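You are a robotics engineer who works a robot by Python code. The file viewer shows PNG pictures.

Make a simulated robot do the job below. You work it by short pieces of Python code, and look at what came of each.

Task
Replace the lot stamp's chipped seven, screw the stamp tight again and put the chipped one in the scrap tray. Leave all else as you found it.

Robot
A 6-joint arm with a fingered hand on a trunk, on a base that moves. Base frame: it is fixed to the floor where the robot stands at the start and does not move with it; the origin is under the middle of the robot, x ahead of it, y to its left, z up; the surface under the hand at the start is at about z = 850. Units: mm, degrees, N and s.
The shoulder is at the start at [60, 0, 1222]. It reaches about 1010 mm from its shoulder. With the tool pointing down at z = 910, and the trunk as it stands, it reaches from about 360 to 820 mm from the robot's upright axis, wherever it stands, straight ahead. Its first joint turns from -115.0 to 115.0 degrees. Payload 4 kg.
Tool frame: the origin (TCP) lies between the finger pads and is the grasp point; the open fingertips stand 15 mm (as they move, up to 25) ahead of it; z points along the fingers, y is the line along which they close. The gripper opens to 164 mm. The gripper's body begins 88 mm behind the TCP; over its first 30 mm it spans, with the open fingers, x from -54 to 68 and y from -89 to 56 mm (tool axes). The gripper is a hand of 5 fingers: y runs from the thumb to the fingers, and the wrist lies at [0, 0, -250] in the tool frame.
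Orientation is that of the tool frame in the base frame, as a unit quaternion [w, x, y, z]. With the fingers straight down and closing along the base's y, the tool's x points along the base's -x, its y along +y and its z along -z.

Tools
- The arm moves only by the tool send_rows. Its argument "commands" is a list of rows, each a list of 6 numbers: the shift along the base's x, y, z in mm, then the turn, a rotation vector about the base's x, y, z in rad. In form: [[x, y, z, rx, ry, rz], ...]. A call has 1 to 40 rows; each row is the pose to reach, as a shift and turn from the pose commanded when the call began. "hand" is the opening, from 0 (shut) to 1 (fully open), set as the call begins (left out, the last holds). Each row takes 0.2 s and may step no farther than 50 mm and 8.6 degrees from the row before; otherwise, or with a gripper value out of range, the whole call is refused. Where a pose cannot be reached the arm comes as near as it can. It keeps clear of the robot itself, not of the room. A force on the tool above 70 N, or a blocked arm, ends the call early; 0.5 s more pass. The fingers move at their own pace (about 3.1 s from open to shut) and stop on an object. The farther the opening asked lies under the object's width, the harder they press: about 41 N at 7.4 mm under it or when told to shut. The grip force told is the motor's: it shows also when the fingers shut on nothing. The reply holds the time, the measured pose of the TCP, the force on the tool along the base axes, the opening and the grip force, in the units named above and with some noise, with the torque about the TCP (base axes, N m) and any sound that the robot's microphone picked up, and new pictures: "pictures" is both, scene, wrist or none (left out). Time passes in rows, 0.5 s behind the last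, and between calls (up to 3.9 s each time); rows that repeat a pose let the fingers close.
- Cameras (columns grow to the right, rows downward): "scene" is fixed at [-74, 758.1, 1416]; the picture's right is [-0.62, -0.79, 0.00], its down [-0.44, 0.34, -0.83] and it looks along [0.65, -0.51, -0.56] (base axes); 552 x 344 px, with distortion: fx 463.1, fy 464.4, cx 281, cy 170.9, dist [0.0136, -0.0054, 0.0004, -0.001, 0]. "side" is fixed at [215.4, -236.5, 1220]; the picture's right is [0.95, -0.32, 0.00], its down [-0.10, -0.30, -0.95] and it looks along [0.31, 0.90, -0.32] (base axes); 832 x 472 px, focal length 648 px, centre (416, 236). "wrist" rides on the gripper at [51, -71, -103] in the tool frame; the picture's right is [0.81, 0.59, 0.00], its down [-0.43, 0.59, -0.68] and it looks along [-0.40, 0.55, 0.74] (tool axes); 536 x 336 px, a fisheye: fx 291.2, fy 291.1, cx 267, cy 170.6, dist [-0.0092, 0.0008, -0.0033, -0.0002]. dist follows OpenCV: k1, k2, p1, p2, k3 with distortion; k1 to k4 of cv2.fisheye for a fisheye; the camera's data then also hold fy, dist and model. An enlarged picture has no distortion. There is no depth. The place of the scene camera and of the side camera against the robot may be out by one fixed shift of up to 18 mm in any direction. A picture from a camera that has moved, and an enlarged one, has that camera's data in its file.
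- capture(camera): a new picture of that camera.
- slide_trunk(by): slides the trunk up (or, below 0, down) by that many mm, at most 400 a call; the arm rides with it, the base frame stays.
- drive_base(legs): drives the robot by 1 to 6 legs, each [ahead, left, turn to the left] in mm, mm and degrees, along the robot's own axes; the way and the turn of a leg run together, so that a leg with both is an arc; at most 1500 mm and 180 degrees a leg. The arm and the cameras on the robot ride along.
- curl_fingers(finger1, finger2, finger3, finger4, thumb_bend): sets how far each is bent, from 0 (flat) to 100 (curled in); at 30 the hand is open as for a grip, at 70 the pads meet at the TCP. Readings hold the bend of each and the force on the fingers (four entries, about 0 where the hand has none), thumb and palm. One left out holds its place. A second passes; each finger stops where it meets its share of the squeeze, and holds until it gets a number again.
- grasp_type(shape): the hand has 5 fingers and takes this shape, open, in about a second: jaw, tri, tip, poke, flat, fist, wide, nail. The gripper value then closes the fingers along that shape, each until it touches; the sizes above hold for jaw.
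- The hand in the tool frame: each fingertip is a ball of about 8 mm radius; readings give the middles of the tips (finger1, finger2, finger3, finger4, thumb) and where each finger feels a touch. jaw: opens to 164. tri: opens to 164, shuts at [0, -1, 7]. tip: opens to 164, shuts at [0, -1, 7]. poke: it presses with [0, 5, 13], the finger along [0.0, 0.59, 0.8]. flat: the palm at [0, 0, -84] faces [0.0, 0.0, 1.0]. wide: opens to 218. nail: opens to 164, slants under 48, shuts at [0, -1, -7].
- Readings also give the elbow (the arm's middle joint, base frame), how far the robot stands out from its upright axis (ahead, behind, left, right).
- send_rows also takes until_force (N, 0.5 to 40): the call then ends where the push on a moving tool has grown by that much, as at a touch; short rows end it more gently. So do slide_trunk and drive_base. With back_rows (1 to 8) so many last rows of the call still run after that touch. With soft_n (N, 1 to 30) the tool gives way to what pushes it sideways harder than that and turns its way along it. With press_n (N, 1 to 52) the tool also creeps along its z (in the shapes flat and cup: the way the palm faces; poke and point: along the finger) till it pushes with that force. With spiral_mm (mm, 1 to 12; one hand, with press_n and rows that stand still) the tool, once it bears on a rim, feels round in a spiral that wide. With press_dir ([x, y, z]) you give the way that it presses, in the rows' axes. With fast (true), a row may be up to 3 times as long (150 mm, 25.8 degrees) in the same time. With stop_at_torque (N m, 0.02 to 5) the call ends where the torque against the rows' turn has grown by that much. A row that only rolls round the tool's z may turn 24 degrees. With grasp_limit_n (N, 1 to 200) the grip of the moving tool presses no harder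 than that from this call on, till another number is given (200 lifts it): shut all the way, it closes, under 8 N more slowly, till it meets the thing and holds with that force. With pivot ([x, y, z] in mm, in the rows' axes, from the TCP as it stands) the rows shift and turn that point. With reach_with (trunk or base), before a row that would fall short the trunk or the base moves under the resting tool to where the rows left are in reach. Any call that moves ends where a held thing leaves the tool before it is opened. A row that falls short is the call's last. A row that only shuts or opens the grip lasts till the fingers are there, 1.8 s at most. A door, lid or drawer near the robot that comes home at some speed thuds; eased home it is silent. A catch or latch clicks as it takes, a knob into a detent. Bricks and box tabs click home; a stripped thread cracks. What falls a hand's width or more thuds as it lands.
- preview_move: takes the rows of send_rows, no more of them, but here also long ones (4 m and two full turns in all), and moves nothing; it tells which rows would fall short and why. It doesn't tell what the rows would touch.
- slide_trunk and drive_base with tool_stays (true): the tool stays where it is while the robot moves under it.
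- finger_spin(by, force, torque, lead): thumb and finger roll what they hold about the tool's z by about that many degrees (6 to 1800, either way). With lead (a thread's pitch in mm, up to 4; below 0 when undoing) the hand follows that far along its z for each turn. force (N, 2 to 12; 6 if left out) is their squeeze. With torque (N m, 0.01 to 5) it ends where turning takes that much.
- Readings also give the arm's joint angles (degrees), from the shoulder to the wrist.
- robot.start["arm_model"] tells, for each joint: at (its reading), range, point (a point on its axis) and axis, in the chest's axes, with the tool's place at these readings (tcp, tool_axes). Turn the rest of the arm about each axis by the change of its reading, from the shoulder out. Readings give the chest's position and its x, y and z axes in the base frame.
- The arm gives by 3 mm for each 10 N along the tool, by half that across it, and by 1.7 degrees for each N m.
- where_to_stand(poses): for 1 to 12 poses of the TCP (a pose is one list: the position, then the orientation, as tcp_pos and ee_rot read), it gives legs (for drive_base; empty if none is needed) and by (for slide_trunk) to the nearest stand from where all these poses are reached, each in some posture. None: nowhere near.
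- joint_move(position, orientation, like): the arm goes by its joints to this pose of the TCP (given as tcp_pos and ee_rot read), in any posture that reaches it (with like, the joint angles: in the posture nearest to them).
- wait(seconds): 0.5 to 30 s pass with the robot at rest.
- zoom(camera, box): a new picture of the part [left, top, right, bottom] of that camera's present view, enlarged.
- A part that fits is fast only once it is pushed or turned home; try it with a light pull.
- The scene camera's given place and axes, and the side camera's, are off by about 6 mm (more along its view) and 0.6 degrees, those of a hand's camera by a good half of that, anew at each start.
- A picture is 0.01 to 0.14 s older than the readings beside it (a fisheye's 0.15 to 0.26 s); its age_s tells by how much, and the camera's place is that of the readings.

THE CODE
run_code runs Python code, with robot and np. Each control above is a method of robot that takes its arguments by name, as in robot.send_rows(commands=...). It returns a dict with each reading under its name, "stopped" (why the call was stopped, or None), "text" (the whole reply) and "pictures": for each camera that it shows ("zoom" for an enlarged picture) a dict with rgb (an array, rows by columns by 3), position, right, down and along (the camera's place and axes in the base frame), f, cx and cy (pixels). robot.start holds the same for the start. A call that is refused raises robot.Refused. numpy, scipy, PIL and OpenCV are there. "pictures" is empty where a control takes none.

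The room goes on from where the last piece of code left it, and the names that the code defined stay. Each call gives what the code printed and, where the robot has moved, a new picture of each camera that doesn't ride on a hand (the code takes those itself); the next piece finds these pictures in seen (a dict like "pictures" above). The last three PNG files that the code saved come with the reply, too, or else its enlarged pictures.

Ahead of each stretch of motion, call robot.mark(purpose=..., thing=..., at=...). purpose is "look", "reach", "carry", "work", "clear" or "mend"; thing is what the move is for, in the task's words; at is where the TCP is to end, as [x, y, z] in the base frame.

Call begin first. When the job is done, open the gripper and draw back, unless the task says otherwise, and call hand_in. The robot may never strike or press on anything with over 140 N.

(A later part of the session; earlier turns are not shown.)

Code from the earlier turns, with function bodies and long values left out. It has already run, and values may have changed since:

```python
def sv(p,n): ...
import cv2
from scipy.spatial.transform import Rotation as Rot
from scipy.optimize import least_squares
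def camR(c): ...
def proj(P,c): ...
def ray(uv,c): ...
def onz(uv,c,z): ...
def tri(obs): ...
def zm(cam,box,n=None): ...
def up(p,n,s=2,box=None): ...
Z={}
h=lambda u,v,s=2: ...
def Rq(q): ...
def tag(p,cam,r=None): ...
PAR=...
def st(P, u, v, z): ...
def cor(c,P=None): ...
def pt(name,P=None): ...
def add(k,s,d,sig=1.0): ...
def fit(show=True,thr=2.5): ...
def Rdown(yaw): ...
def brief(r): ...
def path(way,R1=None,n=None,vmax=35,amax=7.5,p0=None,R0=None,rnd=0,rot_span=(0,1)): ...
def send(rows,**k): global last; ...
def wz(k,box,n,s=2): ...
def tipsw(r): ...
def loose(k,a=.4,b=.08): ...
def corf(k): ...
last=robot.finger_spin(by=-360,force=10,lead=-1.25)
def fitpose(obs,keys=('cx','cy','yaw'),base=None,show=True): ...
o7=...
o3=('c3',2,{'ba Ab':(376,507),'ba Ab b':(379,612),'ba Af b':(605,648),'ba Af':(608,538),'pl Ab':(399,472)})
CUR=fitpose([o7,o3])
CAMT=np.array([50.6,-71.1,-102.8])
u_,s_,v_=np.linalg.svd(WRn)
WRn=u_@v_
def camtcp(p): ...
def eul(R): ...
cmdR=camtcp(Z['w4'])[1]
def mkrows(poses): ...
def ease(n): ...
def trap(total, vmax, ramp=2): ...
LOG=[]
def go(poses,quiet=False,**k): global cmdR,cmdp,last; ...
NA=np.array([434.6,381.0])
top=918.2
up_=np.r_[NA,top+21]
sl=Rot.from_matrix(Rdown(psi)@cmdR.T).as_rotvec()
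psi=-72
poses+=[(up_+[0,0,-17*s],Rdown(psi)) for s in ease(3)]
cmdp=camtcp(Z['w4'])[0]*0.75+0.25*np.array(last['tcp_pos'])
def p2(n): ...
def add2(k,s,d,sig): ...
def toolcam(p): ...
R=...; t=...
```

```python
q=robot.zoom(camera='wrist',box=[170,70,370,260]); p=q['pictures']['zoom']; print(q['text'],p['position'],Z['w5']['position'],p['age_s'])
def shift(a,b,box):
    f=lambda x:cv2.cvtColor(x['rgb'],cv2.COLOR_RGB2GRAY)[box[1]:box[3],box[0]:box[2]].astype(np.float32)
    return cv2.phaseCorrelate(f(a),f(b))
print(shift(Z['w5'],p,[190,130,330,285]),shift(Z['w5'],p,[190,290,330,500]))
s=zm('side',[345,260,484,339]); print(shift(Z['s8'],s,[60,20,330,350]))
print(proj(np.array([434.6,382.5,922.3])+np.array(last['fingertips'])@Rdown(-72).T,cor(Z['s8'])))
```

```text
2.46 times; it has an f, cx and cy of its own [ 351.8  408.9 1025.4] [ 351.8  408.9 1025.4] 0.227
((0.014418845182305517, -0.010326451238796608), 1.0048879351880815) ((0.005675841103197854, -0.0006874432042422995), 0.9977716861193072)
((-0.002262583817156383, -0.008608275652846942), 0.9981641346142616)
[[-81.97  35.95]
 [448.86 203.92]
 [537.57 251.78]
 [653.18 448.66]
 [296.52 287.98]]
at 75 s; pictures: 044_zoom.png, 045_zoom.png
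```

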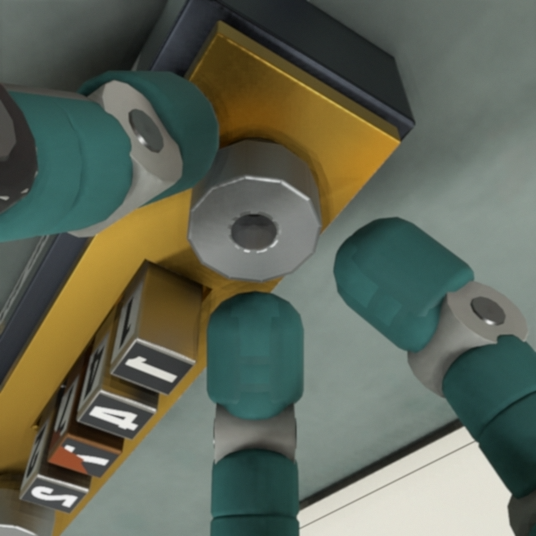

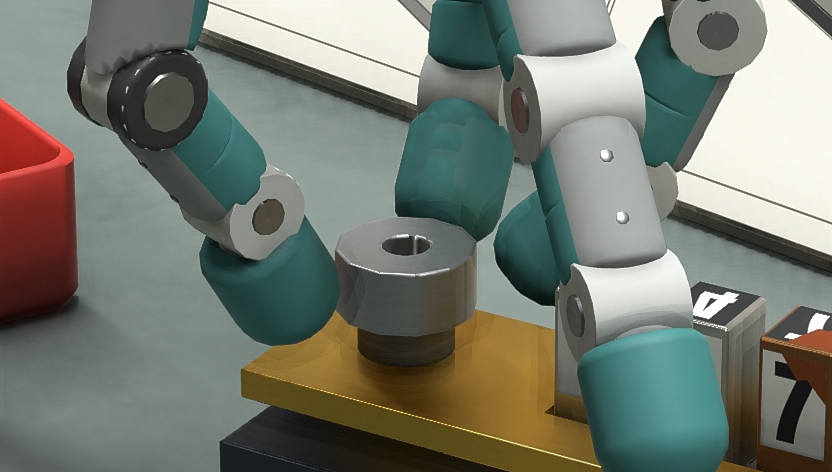

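```python
cmdp=np.array([434.7,382.3,922.4]); NA=np.array([434.3,381.0])
P=np.r_[NA,922.0]
robot.mark(purpose='work',thing='unscrew the first nut',at=[float(x) for x in P])
r=go([(P,Rdown(psi))]*3,hand=0,grasp_limit_n=10)
wz('w6',[170,70,370,260],'a.png'); Z['s9']=tag(zm('side',[345,260,484,339],'b.png'),'side')
print(camtcp(Z['w6'])[0]); print(r['text'])
```

```text
t 76.2 tcp [434.5, 380.7, 922.0] rot [ -0.19  -0.13 -71.93] F [0.4, -0.6, 0.0] T [0.01, -0.01, 0.0] w 20.3 gf 7.3 ff [0.0, 5.1, 3.6, 0.0, 6.6, 0.1] stopped None
   tips [[107.6, -34.8, -7.1], [11.8, 16.1, 7.6], [-11.0, 14.1, 6.1], [-109.0, -34.7, -7.7], [-0.4, -16.8, 5.3]]
    ['mean force: [0.64, 0.4, 0.1]', 'touch: [-, [8.2, 12.3, 7.3], [-7.4, 9.2, 6.7], -, [1.8, -11.8, 6.5]]', "joints allow a turn about the tool's z of: [140.0, -200.0]"]
[434.75 381.18 922.18]
time: 76.2
tcp_pos: [434.5, 380.7, 922.0]
ee_rot: [0.0, 0.587, 0.809, -0.002]
wrist_force: [0.4, -0.6, 0.0]
mean force: [0.64, 0.4, 0.1]
wrist_torque: [0.01, -0.01, 0.0]
gripper_width: 20.3
gripper_force: 7.3
shape: tip
bend: [10.0, 64.0, 66.0, 10.0, 65.0]
finger forces: [0.0, 5.1, 3.6, 0.0, 6.6, 0.1]
fingertips: [[107.6, -34.8, -7.1], [11.8, 16.1, 7.6], [-11.0, 14.1, 6.1], [-109.0, -34.7, -7.7], [-0.4, -16.8, 5.3]]
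touch: [-, [8.2, 12.3, 7.3], [-7.4, 9.2, 6.7], -, [1.8, -11.8, 6.5]]
joint angles: [-45.4, 39.3, 0.0, 103.1, 0.2, 37.5, 27.3]
elbow: [235.1, 181.1, 1469.1]
joints allow a turn about the tool's z of: [140.0, -200.0]
trunk travel left (down, up): [-750.0, 240.0]
robot x, y, heading: [-0.9, 2.2, -0.3]
stands out: [496.0, 308.0, 486.0, 308.0]
chest position: [2.0, 2.9, 1221.2]
chest axes: [[1.0, 0.0, -0.0013], [0.0, 1.0, -0.0024], [0.0013, 0.0024, 1.0]]
at 76 s; pictures: scene, side, a.png, b.png
```

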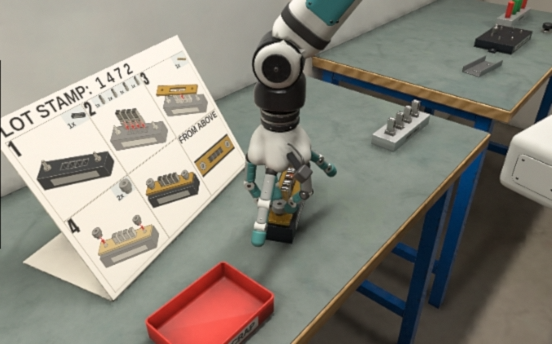

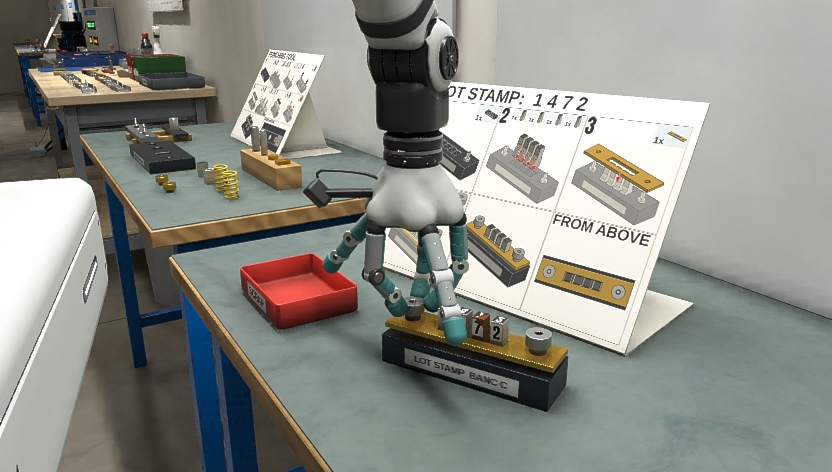

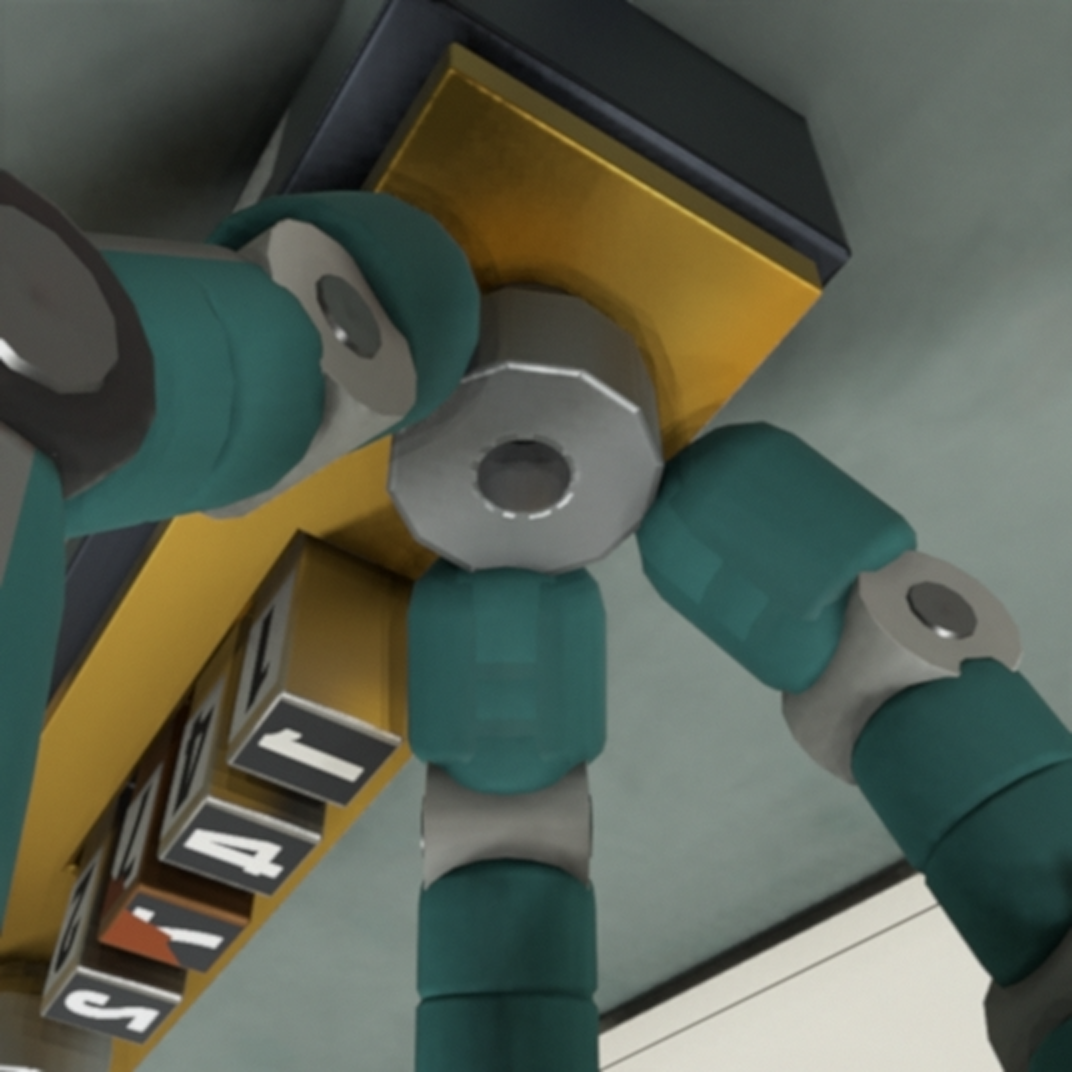

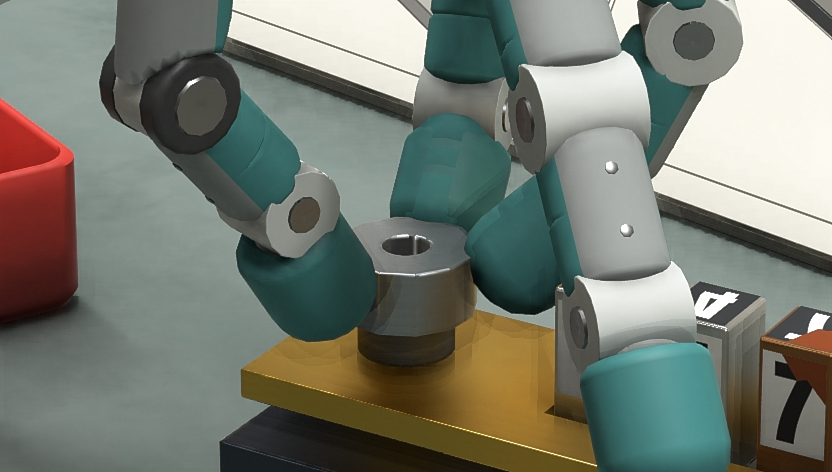

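```python
last=robot.curl_fingers(finger1=0,finger4=0); brief(last); print(last['bend'])
Z['s10']=tag(zm('side',[345,260,500,360],'b.png'),'side')
```

```text
t 77.2 tcp [434.3, 380.8, 922.1] rot [ -0.19  -0.13 -71.93] F [0.5, -2.3, 0.9] T [-0.02, -0.04, 0.02] w 97.2 gf 8.3 ff [0.1, 5.2, 3.6, 0.1, 7.4, 0.1] stopped None
   tips [[110.3, -36.1, -8.6], [11.8, 16.1, 7.6], [-11.0, 14.1, 6.1], [-109.8, -36.1, -9.0], [0.5, -16.2, 6.8]]
    ['mean force: [0.62, -1.3, -0.02]', 'touch: [-, [8.8, 12.0, 7.5], [-7.0, 9.1, 6.3], -, [1.7, -12.5, 7.5]]']
[9.0, 64.0, 65.0, 9.0, 65.0]
at 77 s; pictures: scene, side, b.png
```

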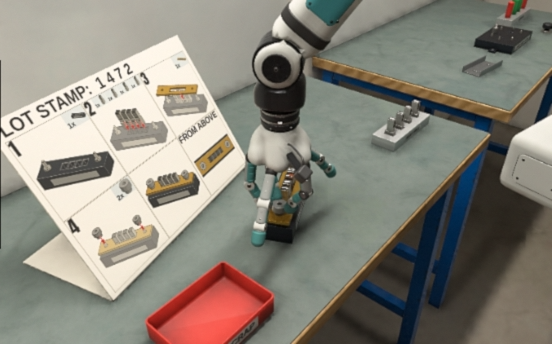

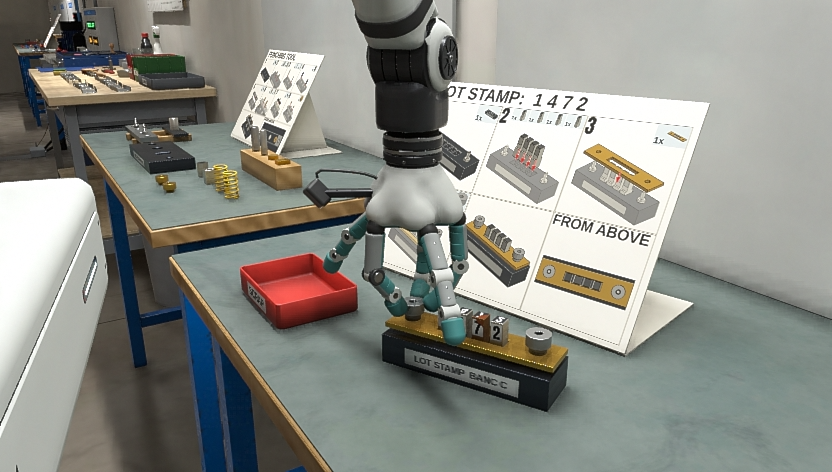

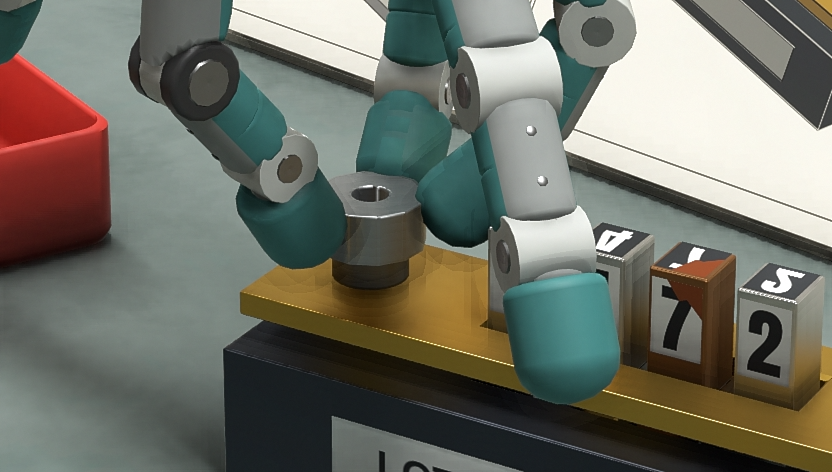

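```python
def turnposes(d,dz=0,v=12,ramp=2):
    return [(cmdp+[0,0,dz*s],Rdown(psi+d*s)) for s in trap(d,v,ramp)]
def getpsi(near):
    e=eul(Rq(last['ee_rot']))[2]; return e+360*np.round((near-e)/360)
poses=turnposes(187,0.8,12)
try:
    r=go(poses,stop_at_torque=0.25)
except robot.Refused as e:
    print('refused',e); poses=turnposes(187,0,12); r=go(poses,stop_at_torque=0.25)
psi=115 if not r['stopped'] else getpsi(20)
wz('w7',[170,70,370,260],'a.png'); Z['s11']=tag(zm('side',[345,260,484,339],'b.png'),'side')
print(camtcp(Z['w7'])[0],r['joint angles'])
```

```text
t 81.2 tcp [433.4, 381.6, 922.7] rot [ -0.18   0.29 115.22] F [0.9, 2.4, -1.5] T [-0.03, -0.03, -0.04] w 97.3 gf 7.7 ff [0.1, 4.0, 3.6, 0.0, 7.8, 0.0] stopped None
   tips [[110.3, -36.1, -8.6], [10.2, 14.7, 7.1], [-13.1, 13.2, 6.3], [-109.8, -36.1, -9.0], [0.5, -16.2, 6.8]]
    ['touch: [-, [5.4, 10.3, 6.9], [-7.6, 8.7, 6.0], -, [0.2, -12.0, 7.0]]', "joints allow a turn about the tool's z of: [330.0, -10.0]"]
[433.71 380.55 922.23] [-45.6, 39.2, 0.0, 103.1, -0.4, 37.5, -159.3]
at 81 s; pictures: scene, side, a.png, b.png
```

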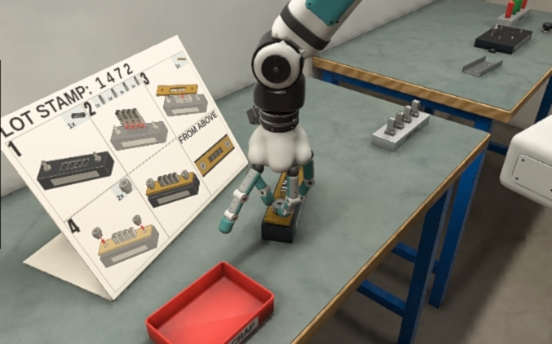

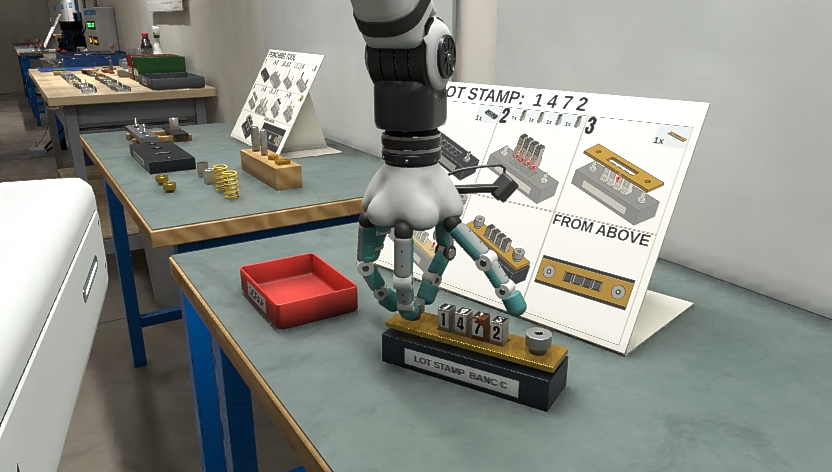

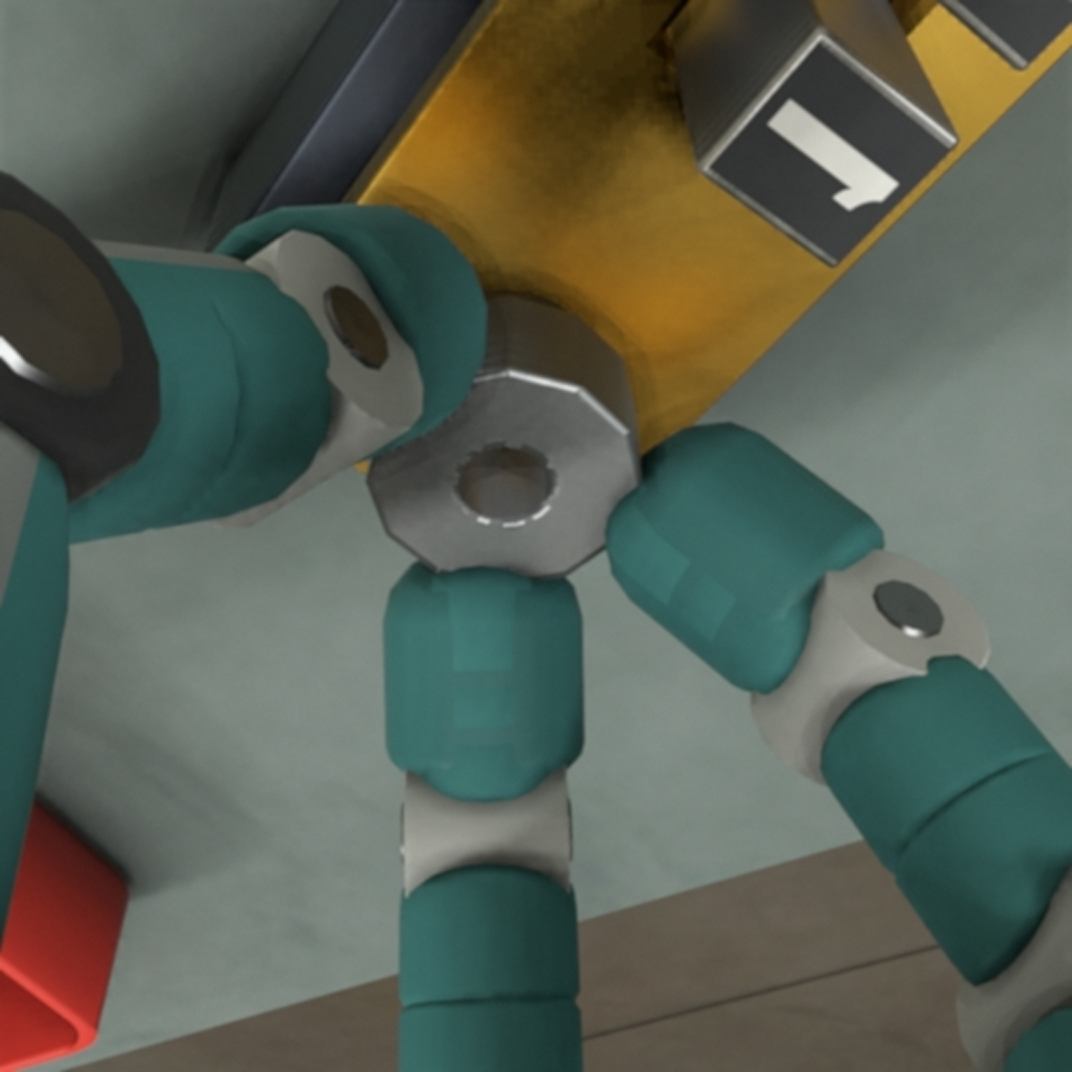

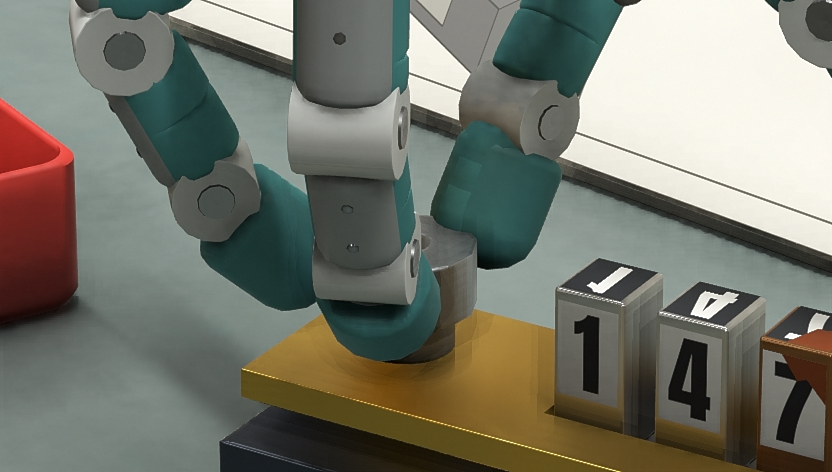

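```python
PITCH=1.25
def windback(xy,zg,to,lift,hand=31,quiet=True):
    global psi
    p1=np.r_[xy,zg+lift]; poses=[(cmdp+(p1-cmdp)*s,Rdown(psi)) for s in (0.35,1)]
    poses+=[(p1,Rdown(psi+(to-psi)*s)) for s in trap(to-psi,23.7,1.5)]
    if lift>0.5: poses+=[(p1-[0,0,lift*s],Rdown(to)) for s in (0.65,1)]
    r=go(poses,quiet=quiet,hand=hand/164); psi=to if not r['stopped'] else getpsi((psi+to)/2)
    return r
def undo(to,pull=1.5,grip=10,quiet=False,v=22):
    global psi
    d=to-psi; dz=PITCH*d/360
    poses=[(cmdp.copy(),Rdown(psi))]*2+turnposes(d,dz,v,1.5)
    pe=poses[-1][0]; poses+=[(pe+[0,0,pull],Rdown(to))]
    r=go(poses,quiet=quiet,hand=0,grasp_limit_n=grip,stop_at_torque=0.3)
    psi=to if not r['stopped'] else getpsi((psi+to)/2)
    return r,dz
NA=np.array([434.2,381.8]); zg=922.7; turned=194+187
r=windback(NA,zg,-210,8,quiet=False)
assert not r['stopped']
r,dz=undo(118); zg+=dz; turned+=328
wz('w8',[170,70,370,260],'a.png',1); Z['s12']=tag(zm('side',[345,260,484,339],'b.png'),'side')
```

```text
t 85.6 tcp [433.7, 382.8, 922.9] rot [ -0.17   0.19 149.98] F [-0.4, -0.3, -0.8] T [-0.02, 0.01, -0.05] w 31.2 gf 0.1 ff [0.0, 0.0, 0.1, 0.0, 0.0, 0.0] stopped None
   tips [[113.2, -38.0, -10.6], [14.7, 19.3, 6.5], [-13.9, 18.8, 5.7], [-111.6, -37.0, -10.5], [0.1, -23.5, 6.0]]
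    ["joints allow a turn about the tool's z of: [0.0, -330.0]"]
t 88.9 tcp [433.5, 379.9, 924.5] rot [ -0.69  -0.09 -33.94] F [2.0, -2.3, 2.8] T [-0.06, 0.02, 0.02] w 20.5 gf 10.2 ff [0.0, 5.9, 7.0, 0.0, 10.3, 0.0] stopped stopped in row 12: the torque grew by the amount asked; the commanded pose is now the measured one
   tips [[92.4, -30.8, 4.3], [13.8, 13.1, 6.4], [-10.8, 15.8, 7.0], [-87.1, -28.6, 4.6], [-0.6, -16.6, 4.9]]
    ['touch: [-, [8.1, 9.8, 6.4], [-7.6, 12.1, 7.3], -, [1.7, -11.0, 6.3]]', "joints allow a turn about the tool's z of: [180.0, -160.0]", 'stopped in row 12: the torque grew by the amount asked; the commanded pose is now the measured one']
at 89 s; pictures: scene, side, a.png, b.png
```

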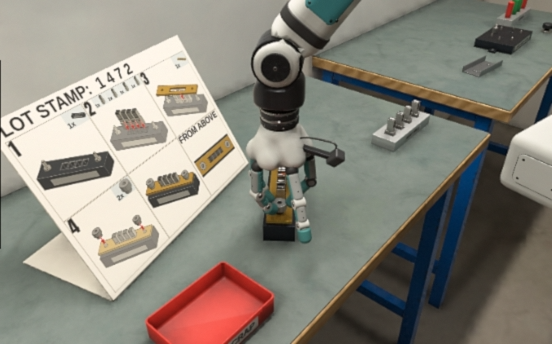

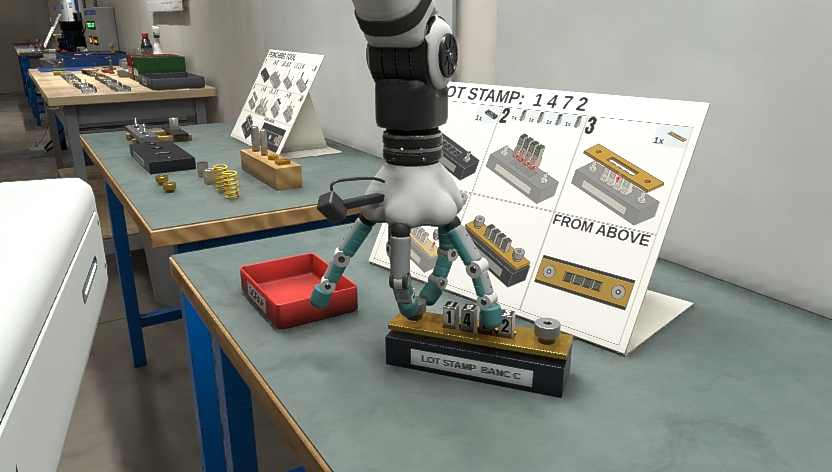

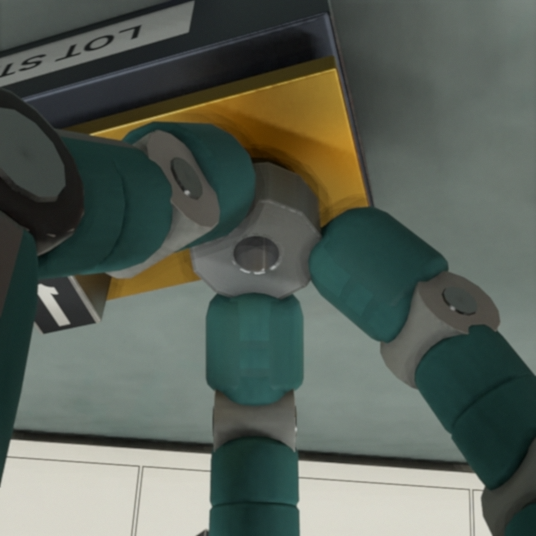

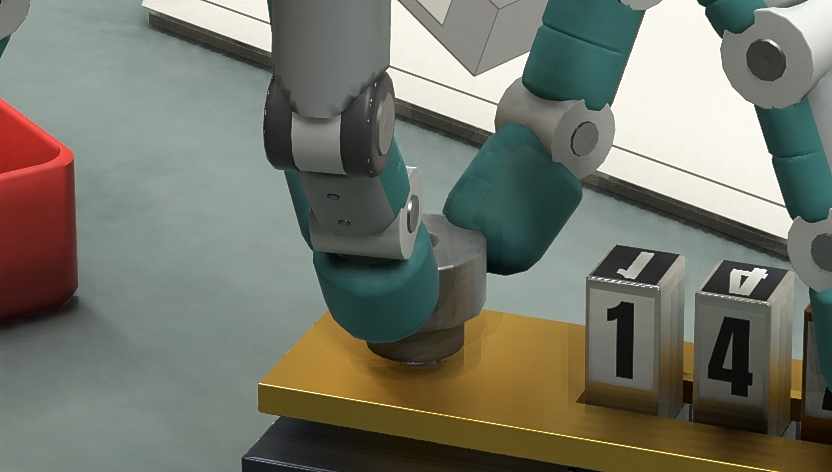

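```python
robot.mark(purpose='mend',thing='lift the idle fingers off the types',at=[float(x) for x in cmdp])
last=robot.curl_fingers(finger1=0,finger4=0); brief(last); print(last['bend'])
Z['s13']=tag(zm('side',[378,285,578,410],'a.png'),'side')
Z['c4']=tag(zm('scene',[235,155,335,250]),'scene'); up(Z['c4'],'b.png')
wz('w9',[170,70,370,260],'c.png')
```

```text
t 89.9 tcp [433.1, 379.8, 924.5] rot [ -0.33  -0.1  -32.99] F [-0.1, -1.6, 3.4] T [-0.05, 0.02, 0.0] w 88.3 gf 10.3 ff [0.0, 5.4, 5.0, 0.0, 9.1, 0.0] stopped None
   tips [[100.7, -32.8, -1.4], [11.8, 14.2, 6.7], [-12.0, 16.0, 6.9], [-102.1, -33.5, -3.2], [0.2, -16.4, 5.6]]
    ['mean force: [1.04, -1.85, 3.07]', 'touch: [-, [7.6, 9.8, 7.6], [-8.2, 12.3, 6.3], -, [1.7, -11.3, 5.8]]']
[17.0, 65.0, 64.0, 16.0, 65.0]
at 90 s; pictures: scene, side, a.png, b.png, c.png
```

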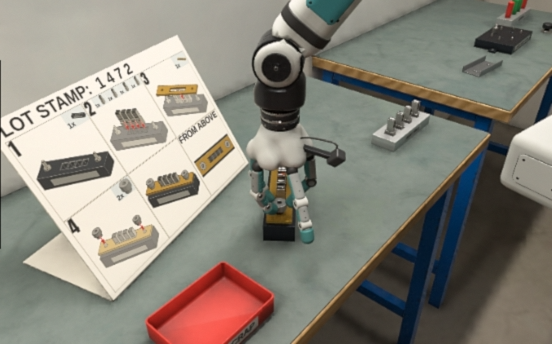

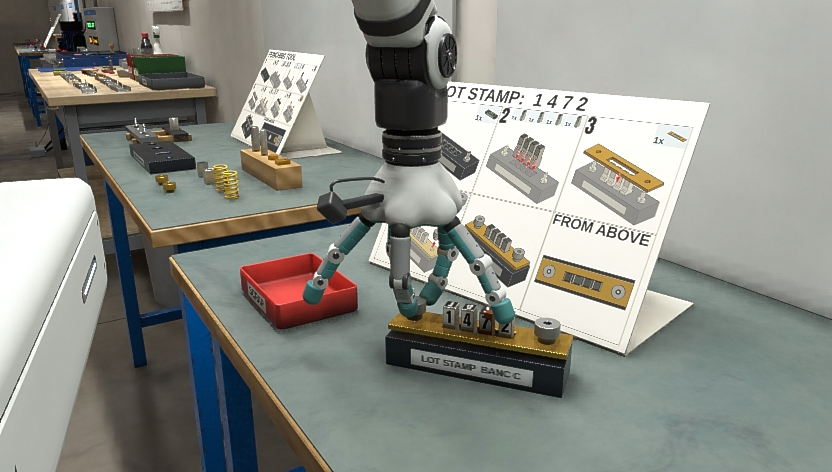

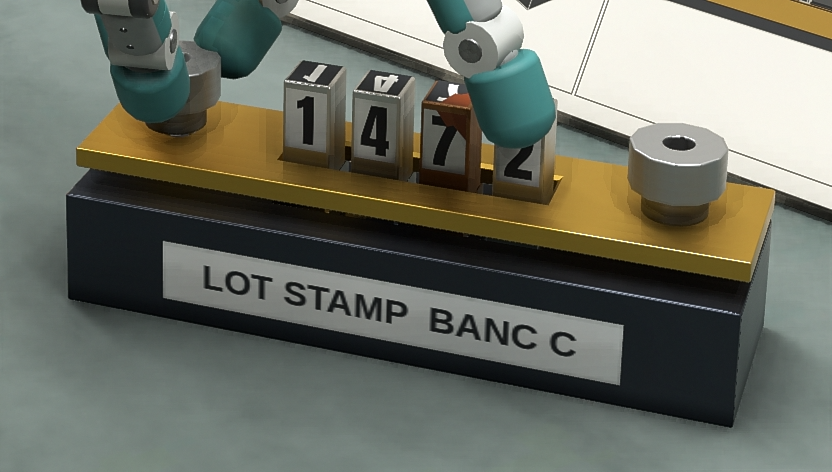

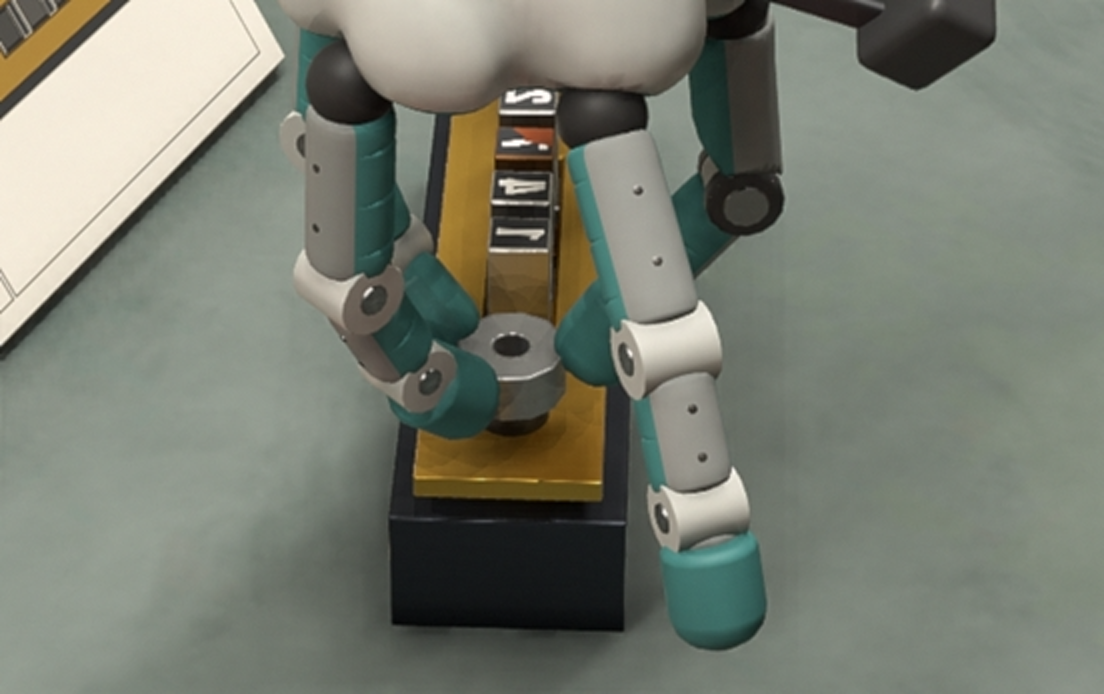

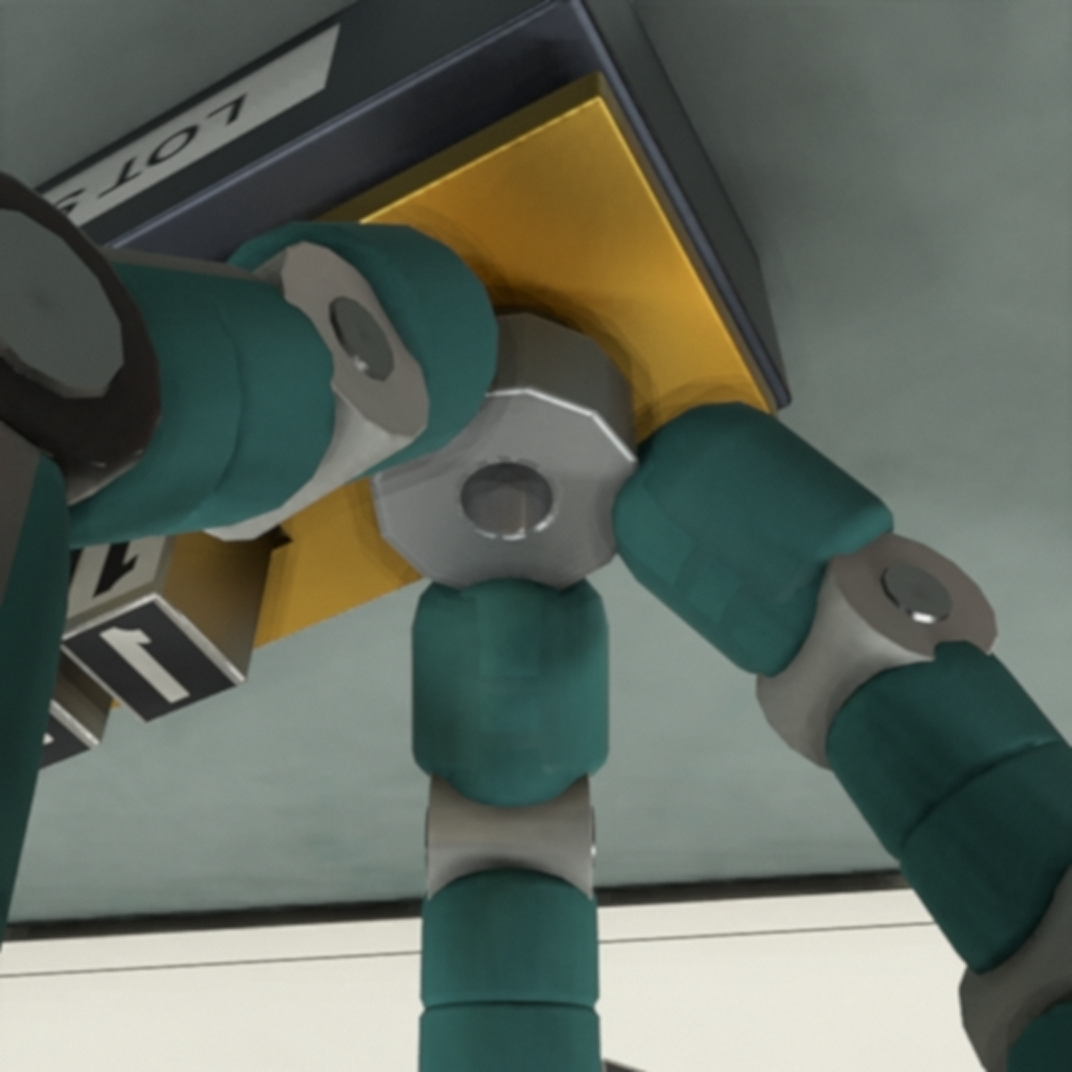

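```python
CUR=dict(PAR); CUR.update(cx=PAR['cx2'],cy=PAR['cy2'],yaw=47); ORIG=dict(PAR)
o13=('s13',1,{'nut B':(679,143),'pl Af':(77,149),'pl Bf':(751,263),'pl Bb':(775,191),'ba Af':(67,195),'ba Af b':(69,298),'ba Bf':(740,314),'ba Bf b':(732,427),'t1 Af':(283,81),'t1 Bb':(347,66)})
o4=('c4',2,{'ba Ab':(391,517),'ba Ab b':(392,624),'ba Af b':(623,630),'ba Af':(626,521),'pl Ab':(414,480),'pl Af':(603,483)})
CUR=fitpose([o13,o4]); print(pt('nut A',CUR),pt('nut B',CUR))
def height(k,uv,xy,s=1):
    c=cor(Z[k]); f=lambda z:proj(np.r_[xy,z[0]],c)[0]-np.array(h(*uv,s)); o=least_squares(f,[920.]); return round(o.x[0],2),o.fun
print(height('c4',(511,345),pt('nut A',CUR)[:2],2),height('c3',(511,353),p2('nut A')(PAR)[:2],2),height('c1',(367,341),pt('nut A')[:2],2))
print(camtcp(Z['w9'])[0],eul(camtcp(Z['w9'])[1]),camtcp(Z['w8'])[0])
tc=toolcam(Z['w9']); 
for z in(2,3,4,5): print(z,onz(h(507,499),tc,z))
```

```text
{'cx': 491.46, 'cy': 332.75, 'yaw': 49.96} rms px 1.09
[435.52 379.76 917.02] [547.41 285.74 917.02]
(np.float64(919.19), array([ 0.34, -0.  ])) (np.float64(918.17), array([ 0.14, -0.  ])) (np.float64(917.18), array([ 0.3, -0. ]))
[433.12 379.89 923.43] [ -0.31  -0.13 -33.12] [434.26 380.53 923.92]
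2 [-1.31  0.04  2.  ]
3 [-1.8  0.7  3. ]
4 [-2.3   1.36  4.  ]
5 [-2.79  2.02  5.  ]
at 90 s; pictures: none, as the robot has not moved
```

```python
last=robot.wait(seconds=1.0); brief(last); print(last['bend'])
```

```text
t 90.9 tcp [433.1, 379.7, 924.6] rot [ -0.33  -0.1  -32.99] F [-0.6, -2.3, 2.7] T [-0.04, 0.0, 0.0] w 89.7 gf 10.0 ff [0.0, 5.2, 5.0, 0.0, 9.1, 0.0] stopped None
   tips [[102.0, -33.8, -2.9], [11.8, 14.2, 6.7], [-12.0, 16.0, 6.9], [-104.6, -33.6, -4.0], [0.2, -16.4, 5.6]]
    ['mean force: [-0.14, -1.73, 3.24]', 'touch: [-, [7.1, 10.2, 6.7], [-7.8, 12.5, 6.9], -, [1.1, -11.5, 6.1]]']
[15.0, 65.0, 64.0, 14.0, 65.0]
at 91 s; pictures: scene, side
```

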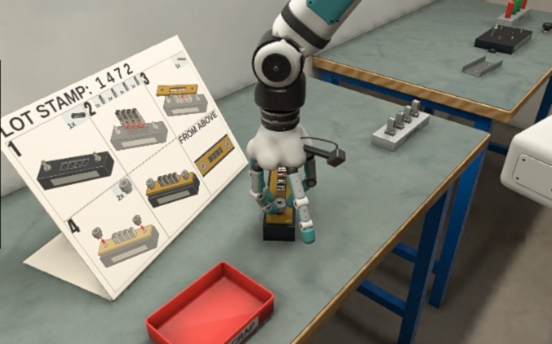

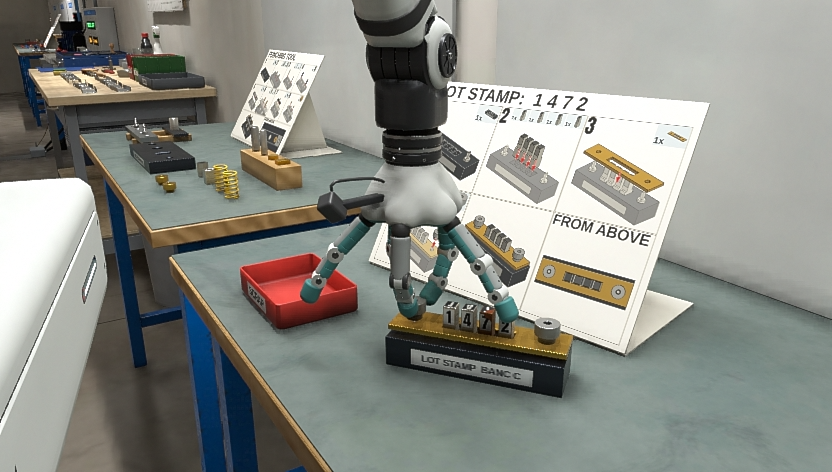

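```python
cmdp=np.array([433.2,379.9,923.4]); cmdR=Rq(last['ee_rot']); psi=-33
NA=np.array([435.5,380.5]); top=919.1
robot.mark(purpose='mend',thing='grip the first nut anew with all five fingers',at=[float(NA[0]),float(NA[1]),923.5])
p1=np.r_[NA,950]
sl=Rot.from_matrix(Rdown(psi)@cmdR.T).as_rotvec(); R_=cmdR.copy()
r=go([(cmdp+(p1-cmdp)*s,Rot.from_rotvec(sl*s).as_matrix()@R_) for s in (0,.12,.45,.82,1)],hand=31/164)
last=robot.grasp_type(shape='jaw'); brief(last)
poses=[(p1,Rdown(psi+(-202-psi)*s)) for s in trap(169,16,2)]
r=go(poses,hand=30/164); psi=-202
print(r['bend'],r['joint angles'])
wz('w10',[170,40,370,240],'c.png'); print(camtcp(Z['w10'])[0])
```

```text
t 93.1 tcp [435.4, 381.1, 949.6] rot [ -0.08  -0.14 -32.99] F [-0.4, -1.2, 0.1] T [0.02, 0.03, -0.01] w 31.5 gf 0.1 ff [0.0, 0.0, 0.0, 0.0, 0.0, 0.0] stopped None
   tips [[112.1, -35.5, -9.9], [14.2, 19.3, 7.3], [-14.7, 19.4, 6.5], [-113.3, -36.3, -10.4], [0.1, -22.8, 5.7]]
    ["joints allow a turn about the tool's z of: [180.0, -160.0]"]
t 94.0 tcp [435.4, 381.2, 949.4] rot [ -0.08  -0.14 -32.99] F [0.8, 0.1, -0.6] T [0.0, 0.03, 0.0] w 155.0 gf 0.1 ff [0.0, 0.1, 0.0, 0.0, 0.0, 0.0] stopped None
   tips [[86.6, -27.5, 6.2], [52.1, 71.2, 6.6], [-52.0, 71.6, 6.9], [-87.6, -27.6, 5.7], [0.1, -89.6, 7.3]]
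t 97.1 tcp [434.6, 382.0, 951.0] rot [  0.38  -0.16 157.99] F [0.3, 0.3, -0.7] T [0.01, 0.01, -0.01] w 31.4 gf 0.0 ff [0.1, 0.0, 0.0, 0.1, 0.0, 0.0] stopped None
   tips [[21.1, -6.3, 6.3], [12.8, 17.7, 6.2], [-13.4, 18.2, 6.1], [-21.0, -6.4, 7.3], [0.0, -24.7, 6.5]]
    ["joints allow a turn about the tool's z of: [10.0, -330.0]"]
[63.0, 63.0, 63.0, 63.0, 62.0] [-45.3, 36.4, 0.0, 102.8, 0.2, 41.0, 157.2]
[435.89 379.73 950.57]
at 97 s; pictures: scene, side, c.png
```

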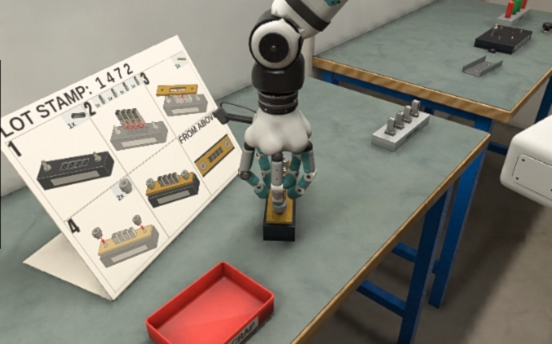

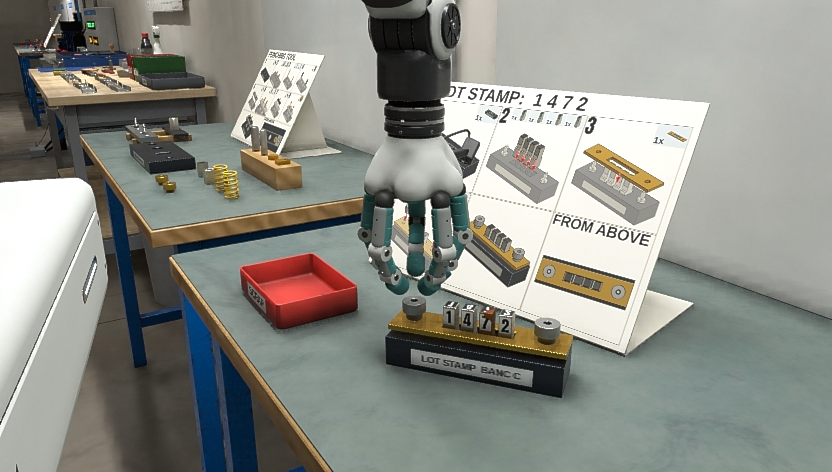

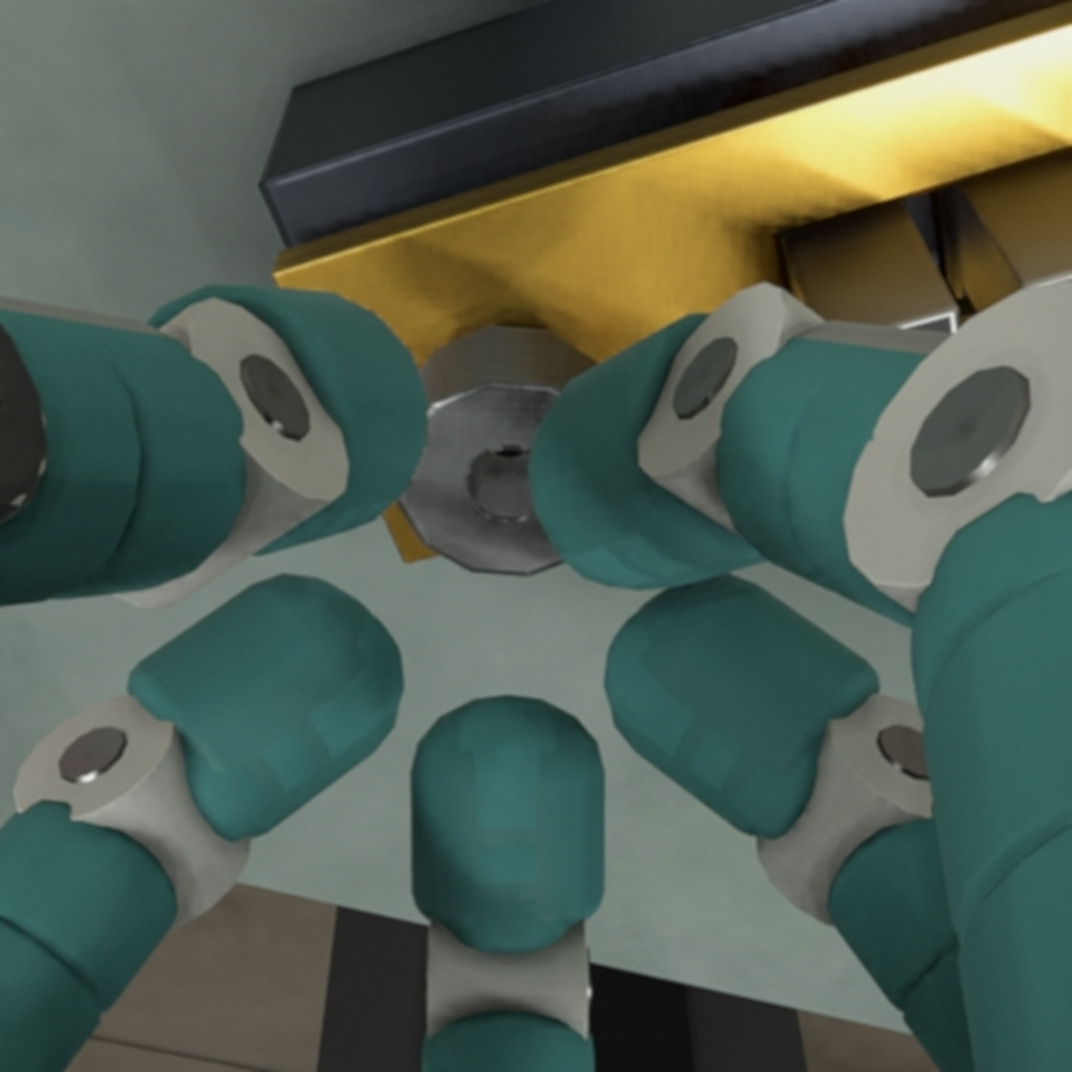

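```python
zg=922.6
print(onz(h(507,483),cor(Z['w10']),top))
robot.mark(purpose='work',thing='unscrew the first nut',at=[float(NA[0]),float(NA[1]),zg])
r=go([(cmdp+(np.r_[NA,zg]-cmdp)*s,Rdown(psi)) for s in ease(4)])
assert not r['stopped'] and np.linalg.norm(r['wrist_force'])<3
def undo(to,pull=1.5,grip=10,quiet=False,v=22,tq=0.2):
    global psi
    d=to-psi; dz=PITCH*d/360
    poses=[(cmdp.copy(),Rdown(psi))]*2+turnposes(d,dz,v,1.5)
    pe=poses[-1][0]; poses+=[(pe+[0,0,pull],Rdown(to))]
    r=go(poses,quiet=quiet,hand=0,grasp_limit_n=grip,stop_at_torque=tq)
    psi=to if not r['stopped'] else getpsi((psi+to)/2)
    return r,dz
r,dz=undo(86,v=16); zg+=dz
wz('w11',[170,70,370,260],'a.png',1); Z['s14']=tag(zm('side',[345,260,484,339],'b.png'),'side')
```

```text
[433.77 379.84 919.1 ]
t 98.4 tcp [435.6, 382.6, 921.7] rot [  0.38  -0.16 158.1 ] F [0.6, 0.4, -0.2] T [-0.01, -0.02, 0.0] w 30.2 gf 0.1 ff [0.0, 0.1, 0.0, 0.0, 0.0, 0.1] stopped None
   tips [[21.8, -7.3, 6.7], [14.3, 19.5, 6.9], [-14.5, 18.5, 7.0], [-22.4, -7.7, 6.9], [0.3, -22.4, 5.9]]
    ["joints allow a turn about the tool's z of: [10.0, -330.0]"]
t 103.7 tcp [434.9, 381.9, 922.0] rot [ 0.23  0.41 85.7 ] F [1.9, 1.1, -2.1] T [0.03, -0.01, -0.02] w 21.2 gf 10.2 ff [9.3, 7.9, 7.8, 8.6, 8.6, 0.1] stopped None
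   tips [[18.1, -6.4, 7.1], [10.9, 13.7, 6.4], [-9.9, 14.7, 5.5], [-17.1, -5.2, 5.4], [1.2, -18.4, 5.8]]
    ['touch: [[12.7, -3.6, 6.9], [7.3, 10.0, 6.2], [-6.0, 11.6, 5.9], [-11.3, -5.1, 6.6], [0.6, -12.1, 5.4]]', "joints allow a turn about the tool's z of: [300.0, -40.0]"]
at 104 s; pictures: scene, side, a.png, b.png
```

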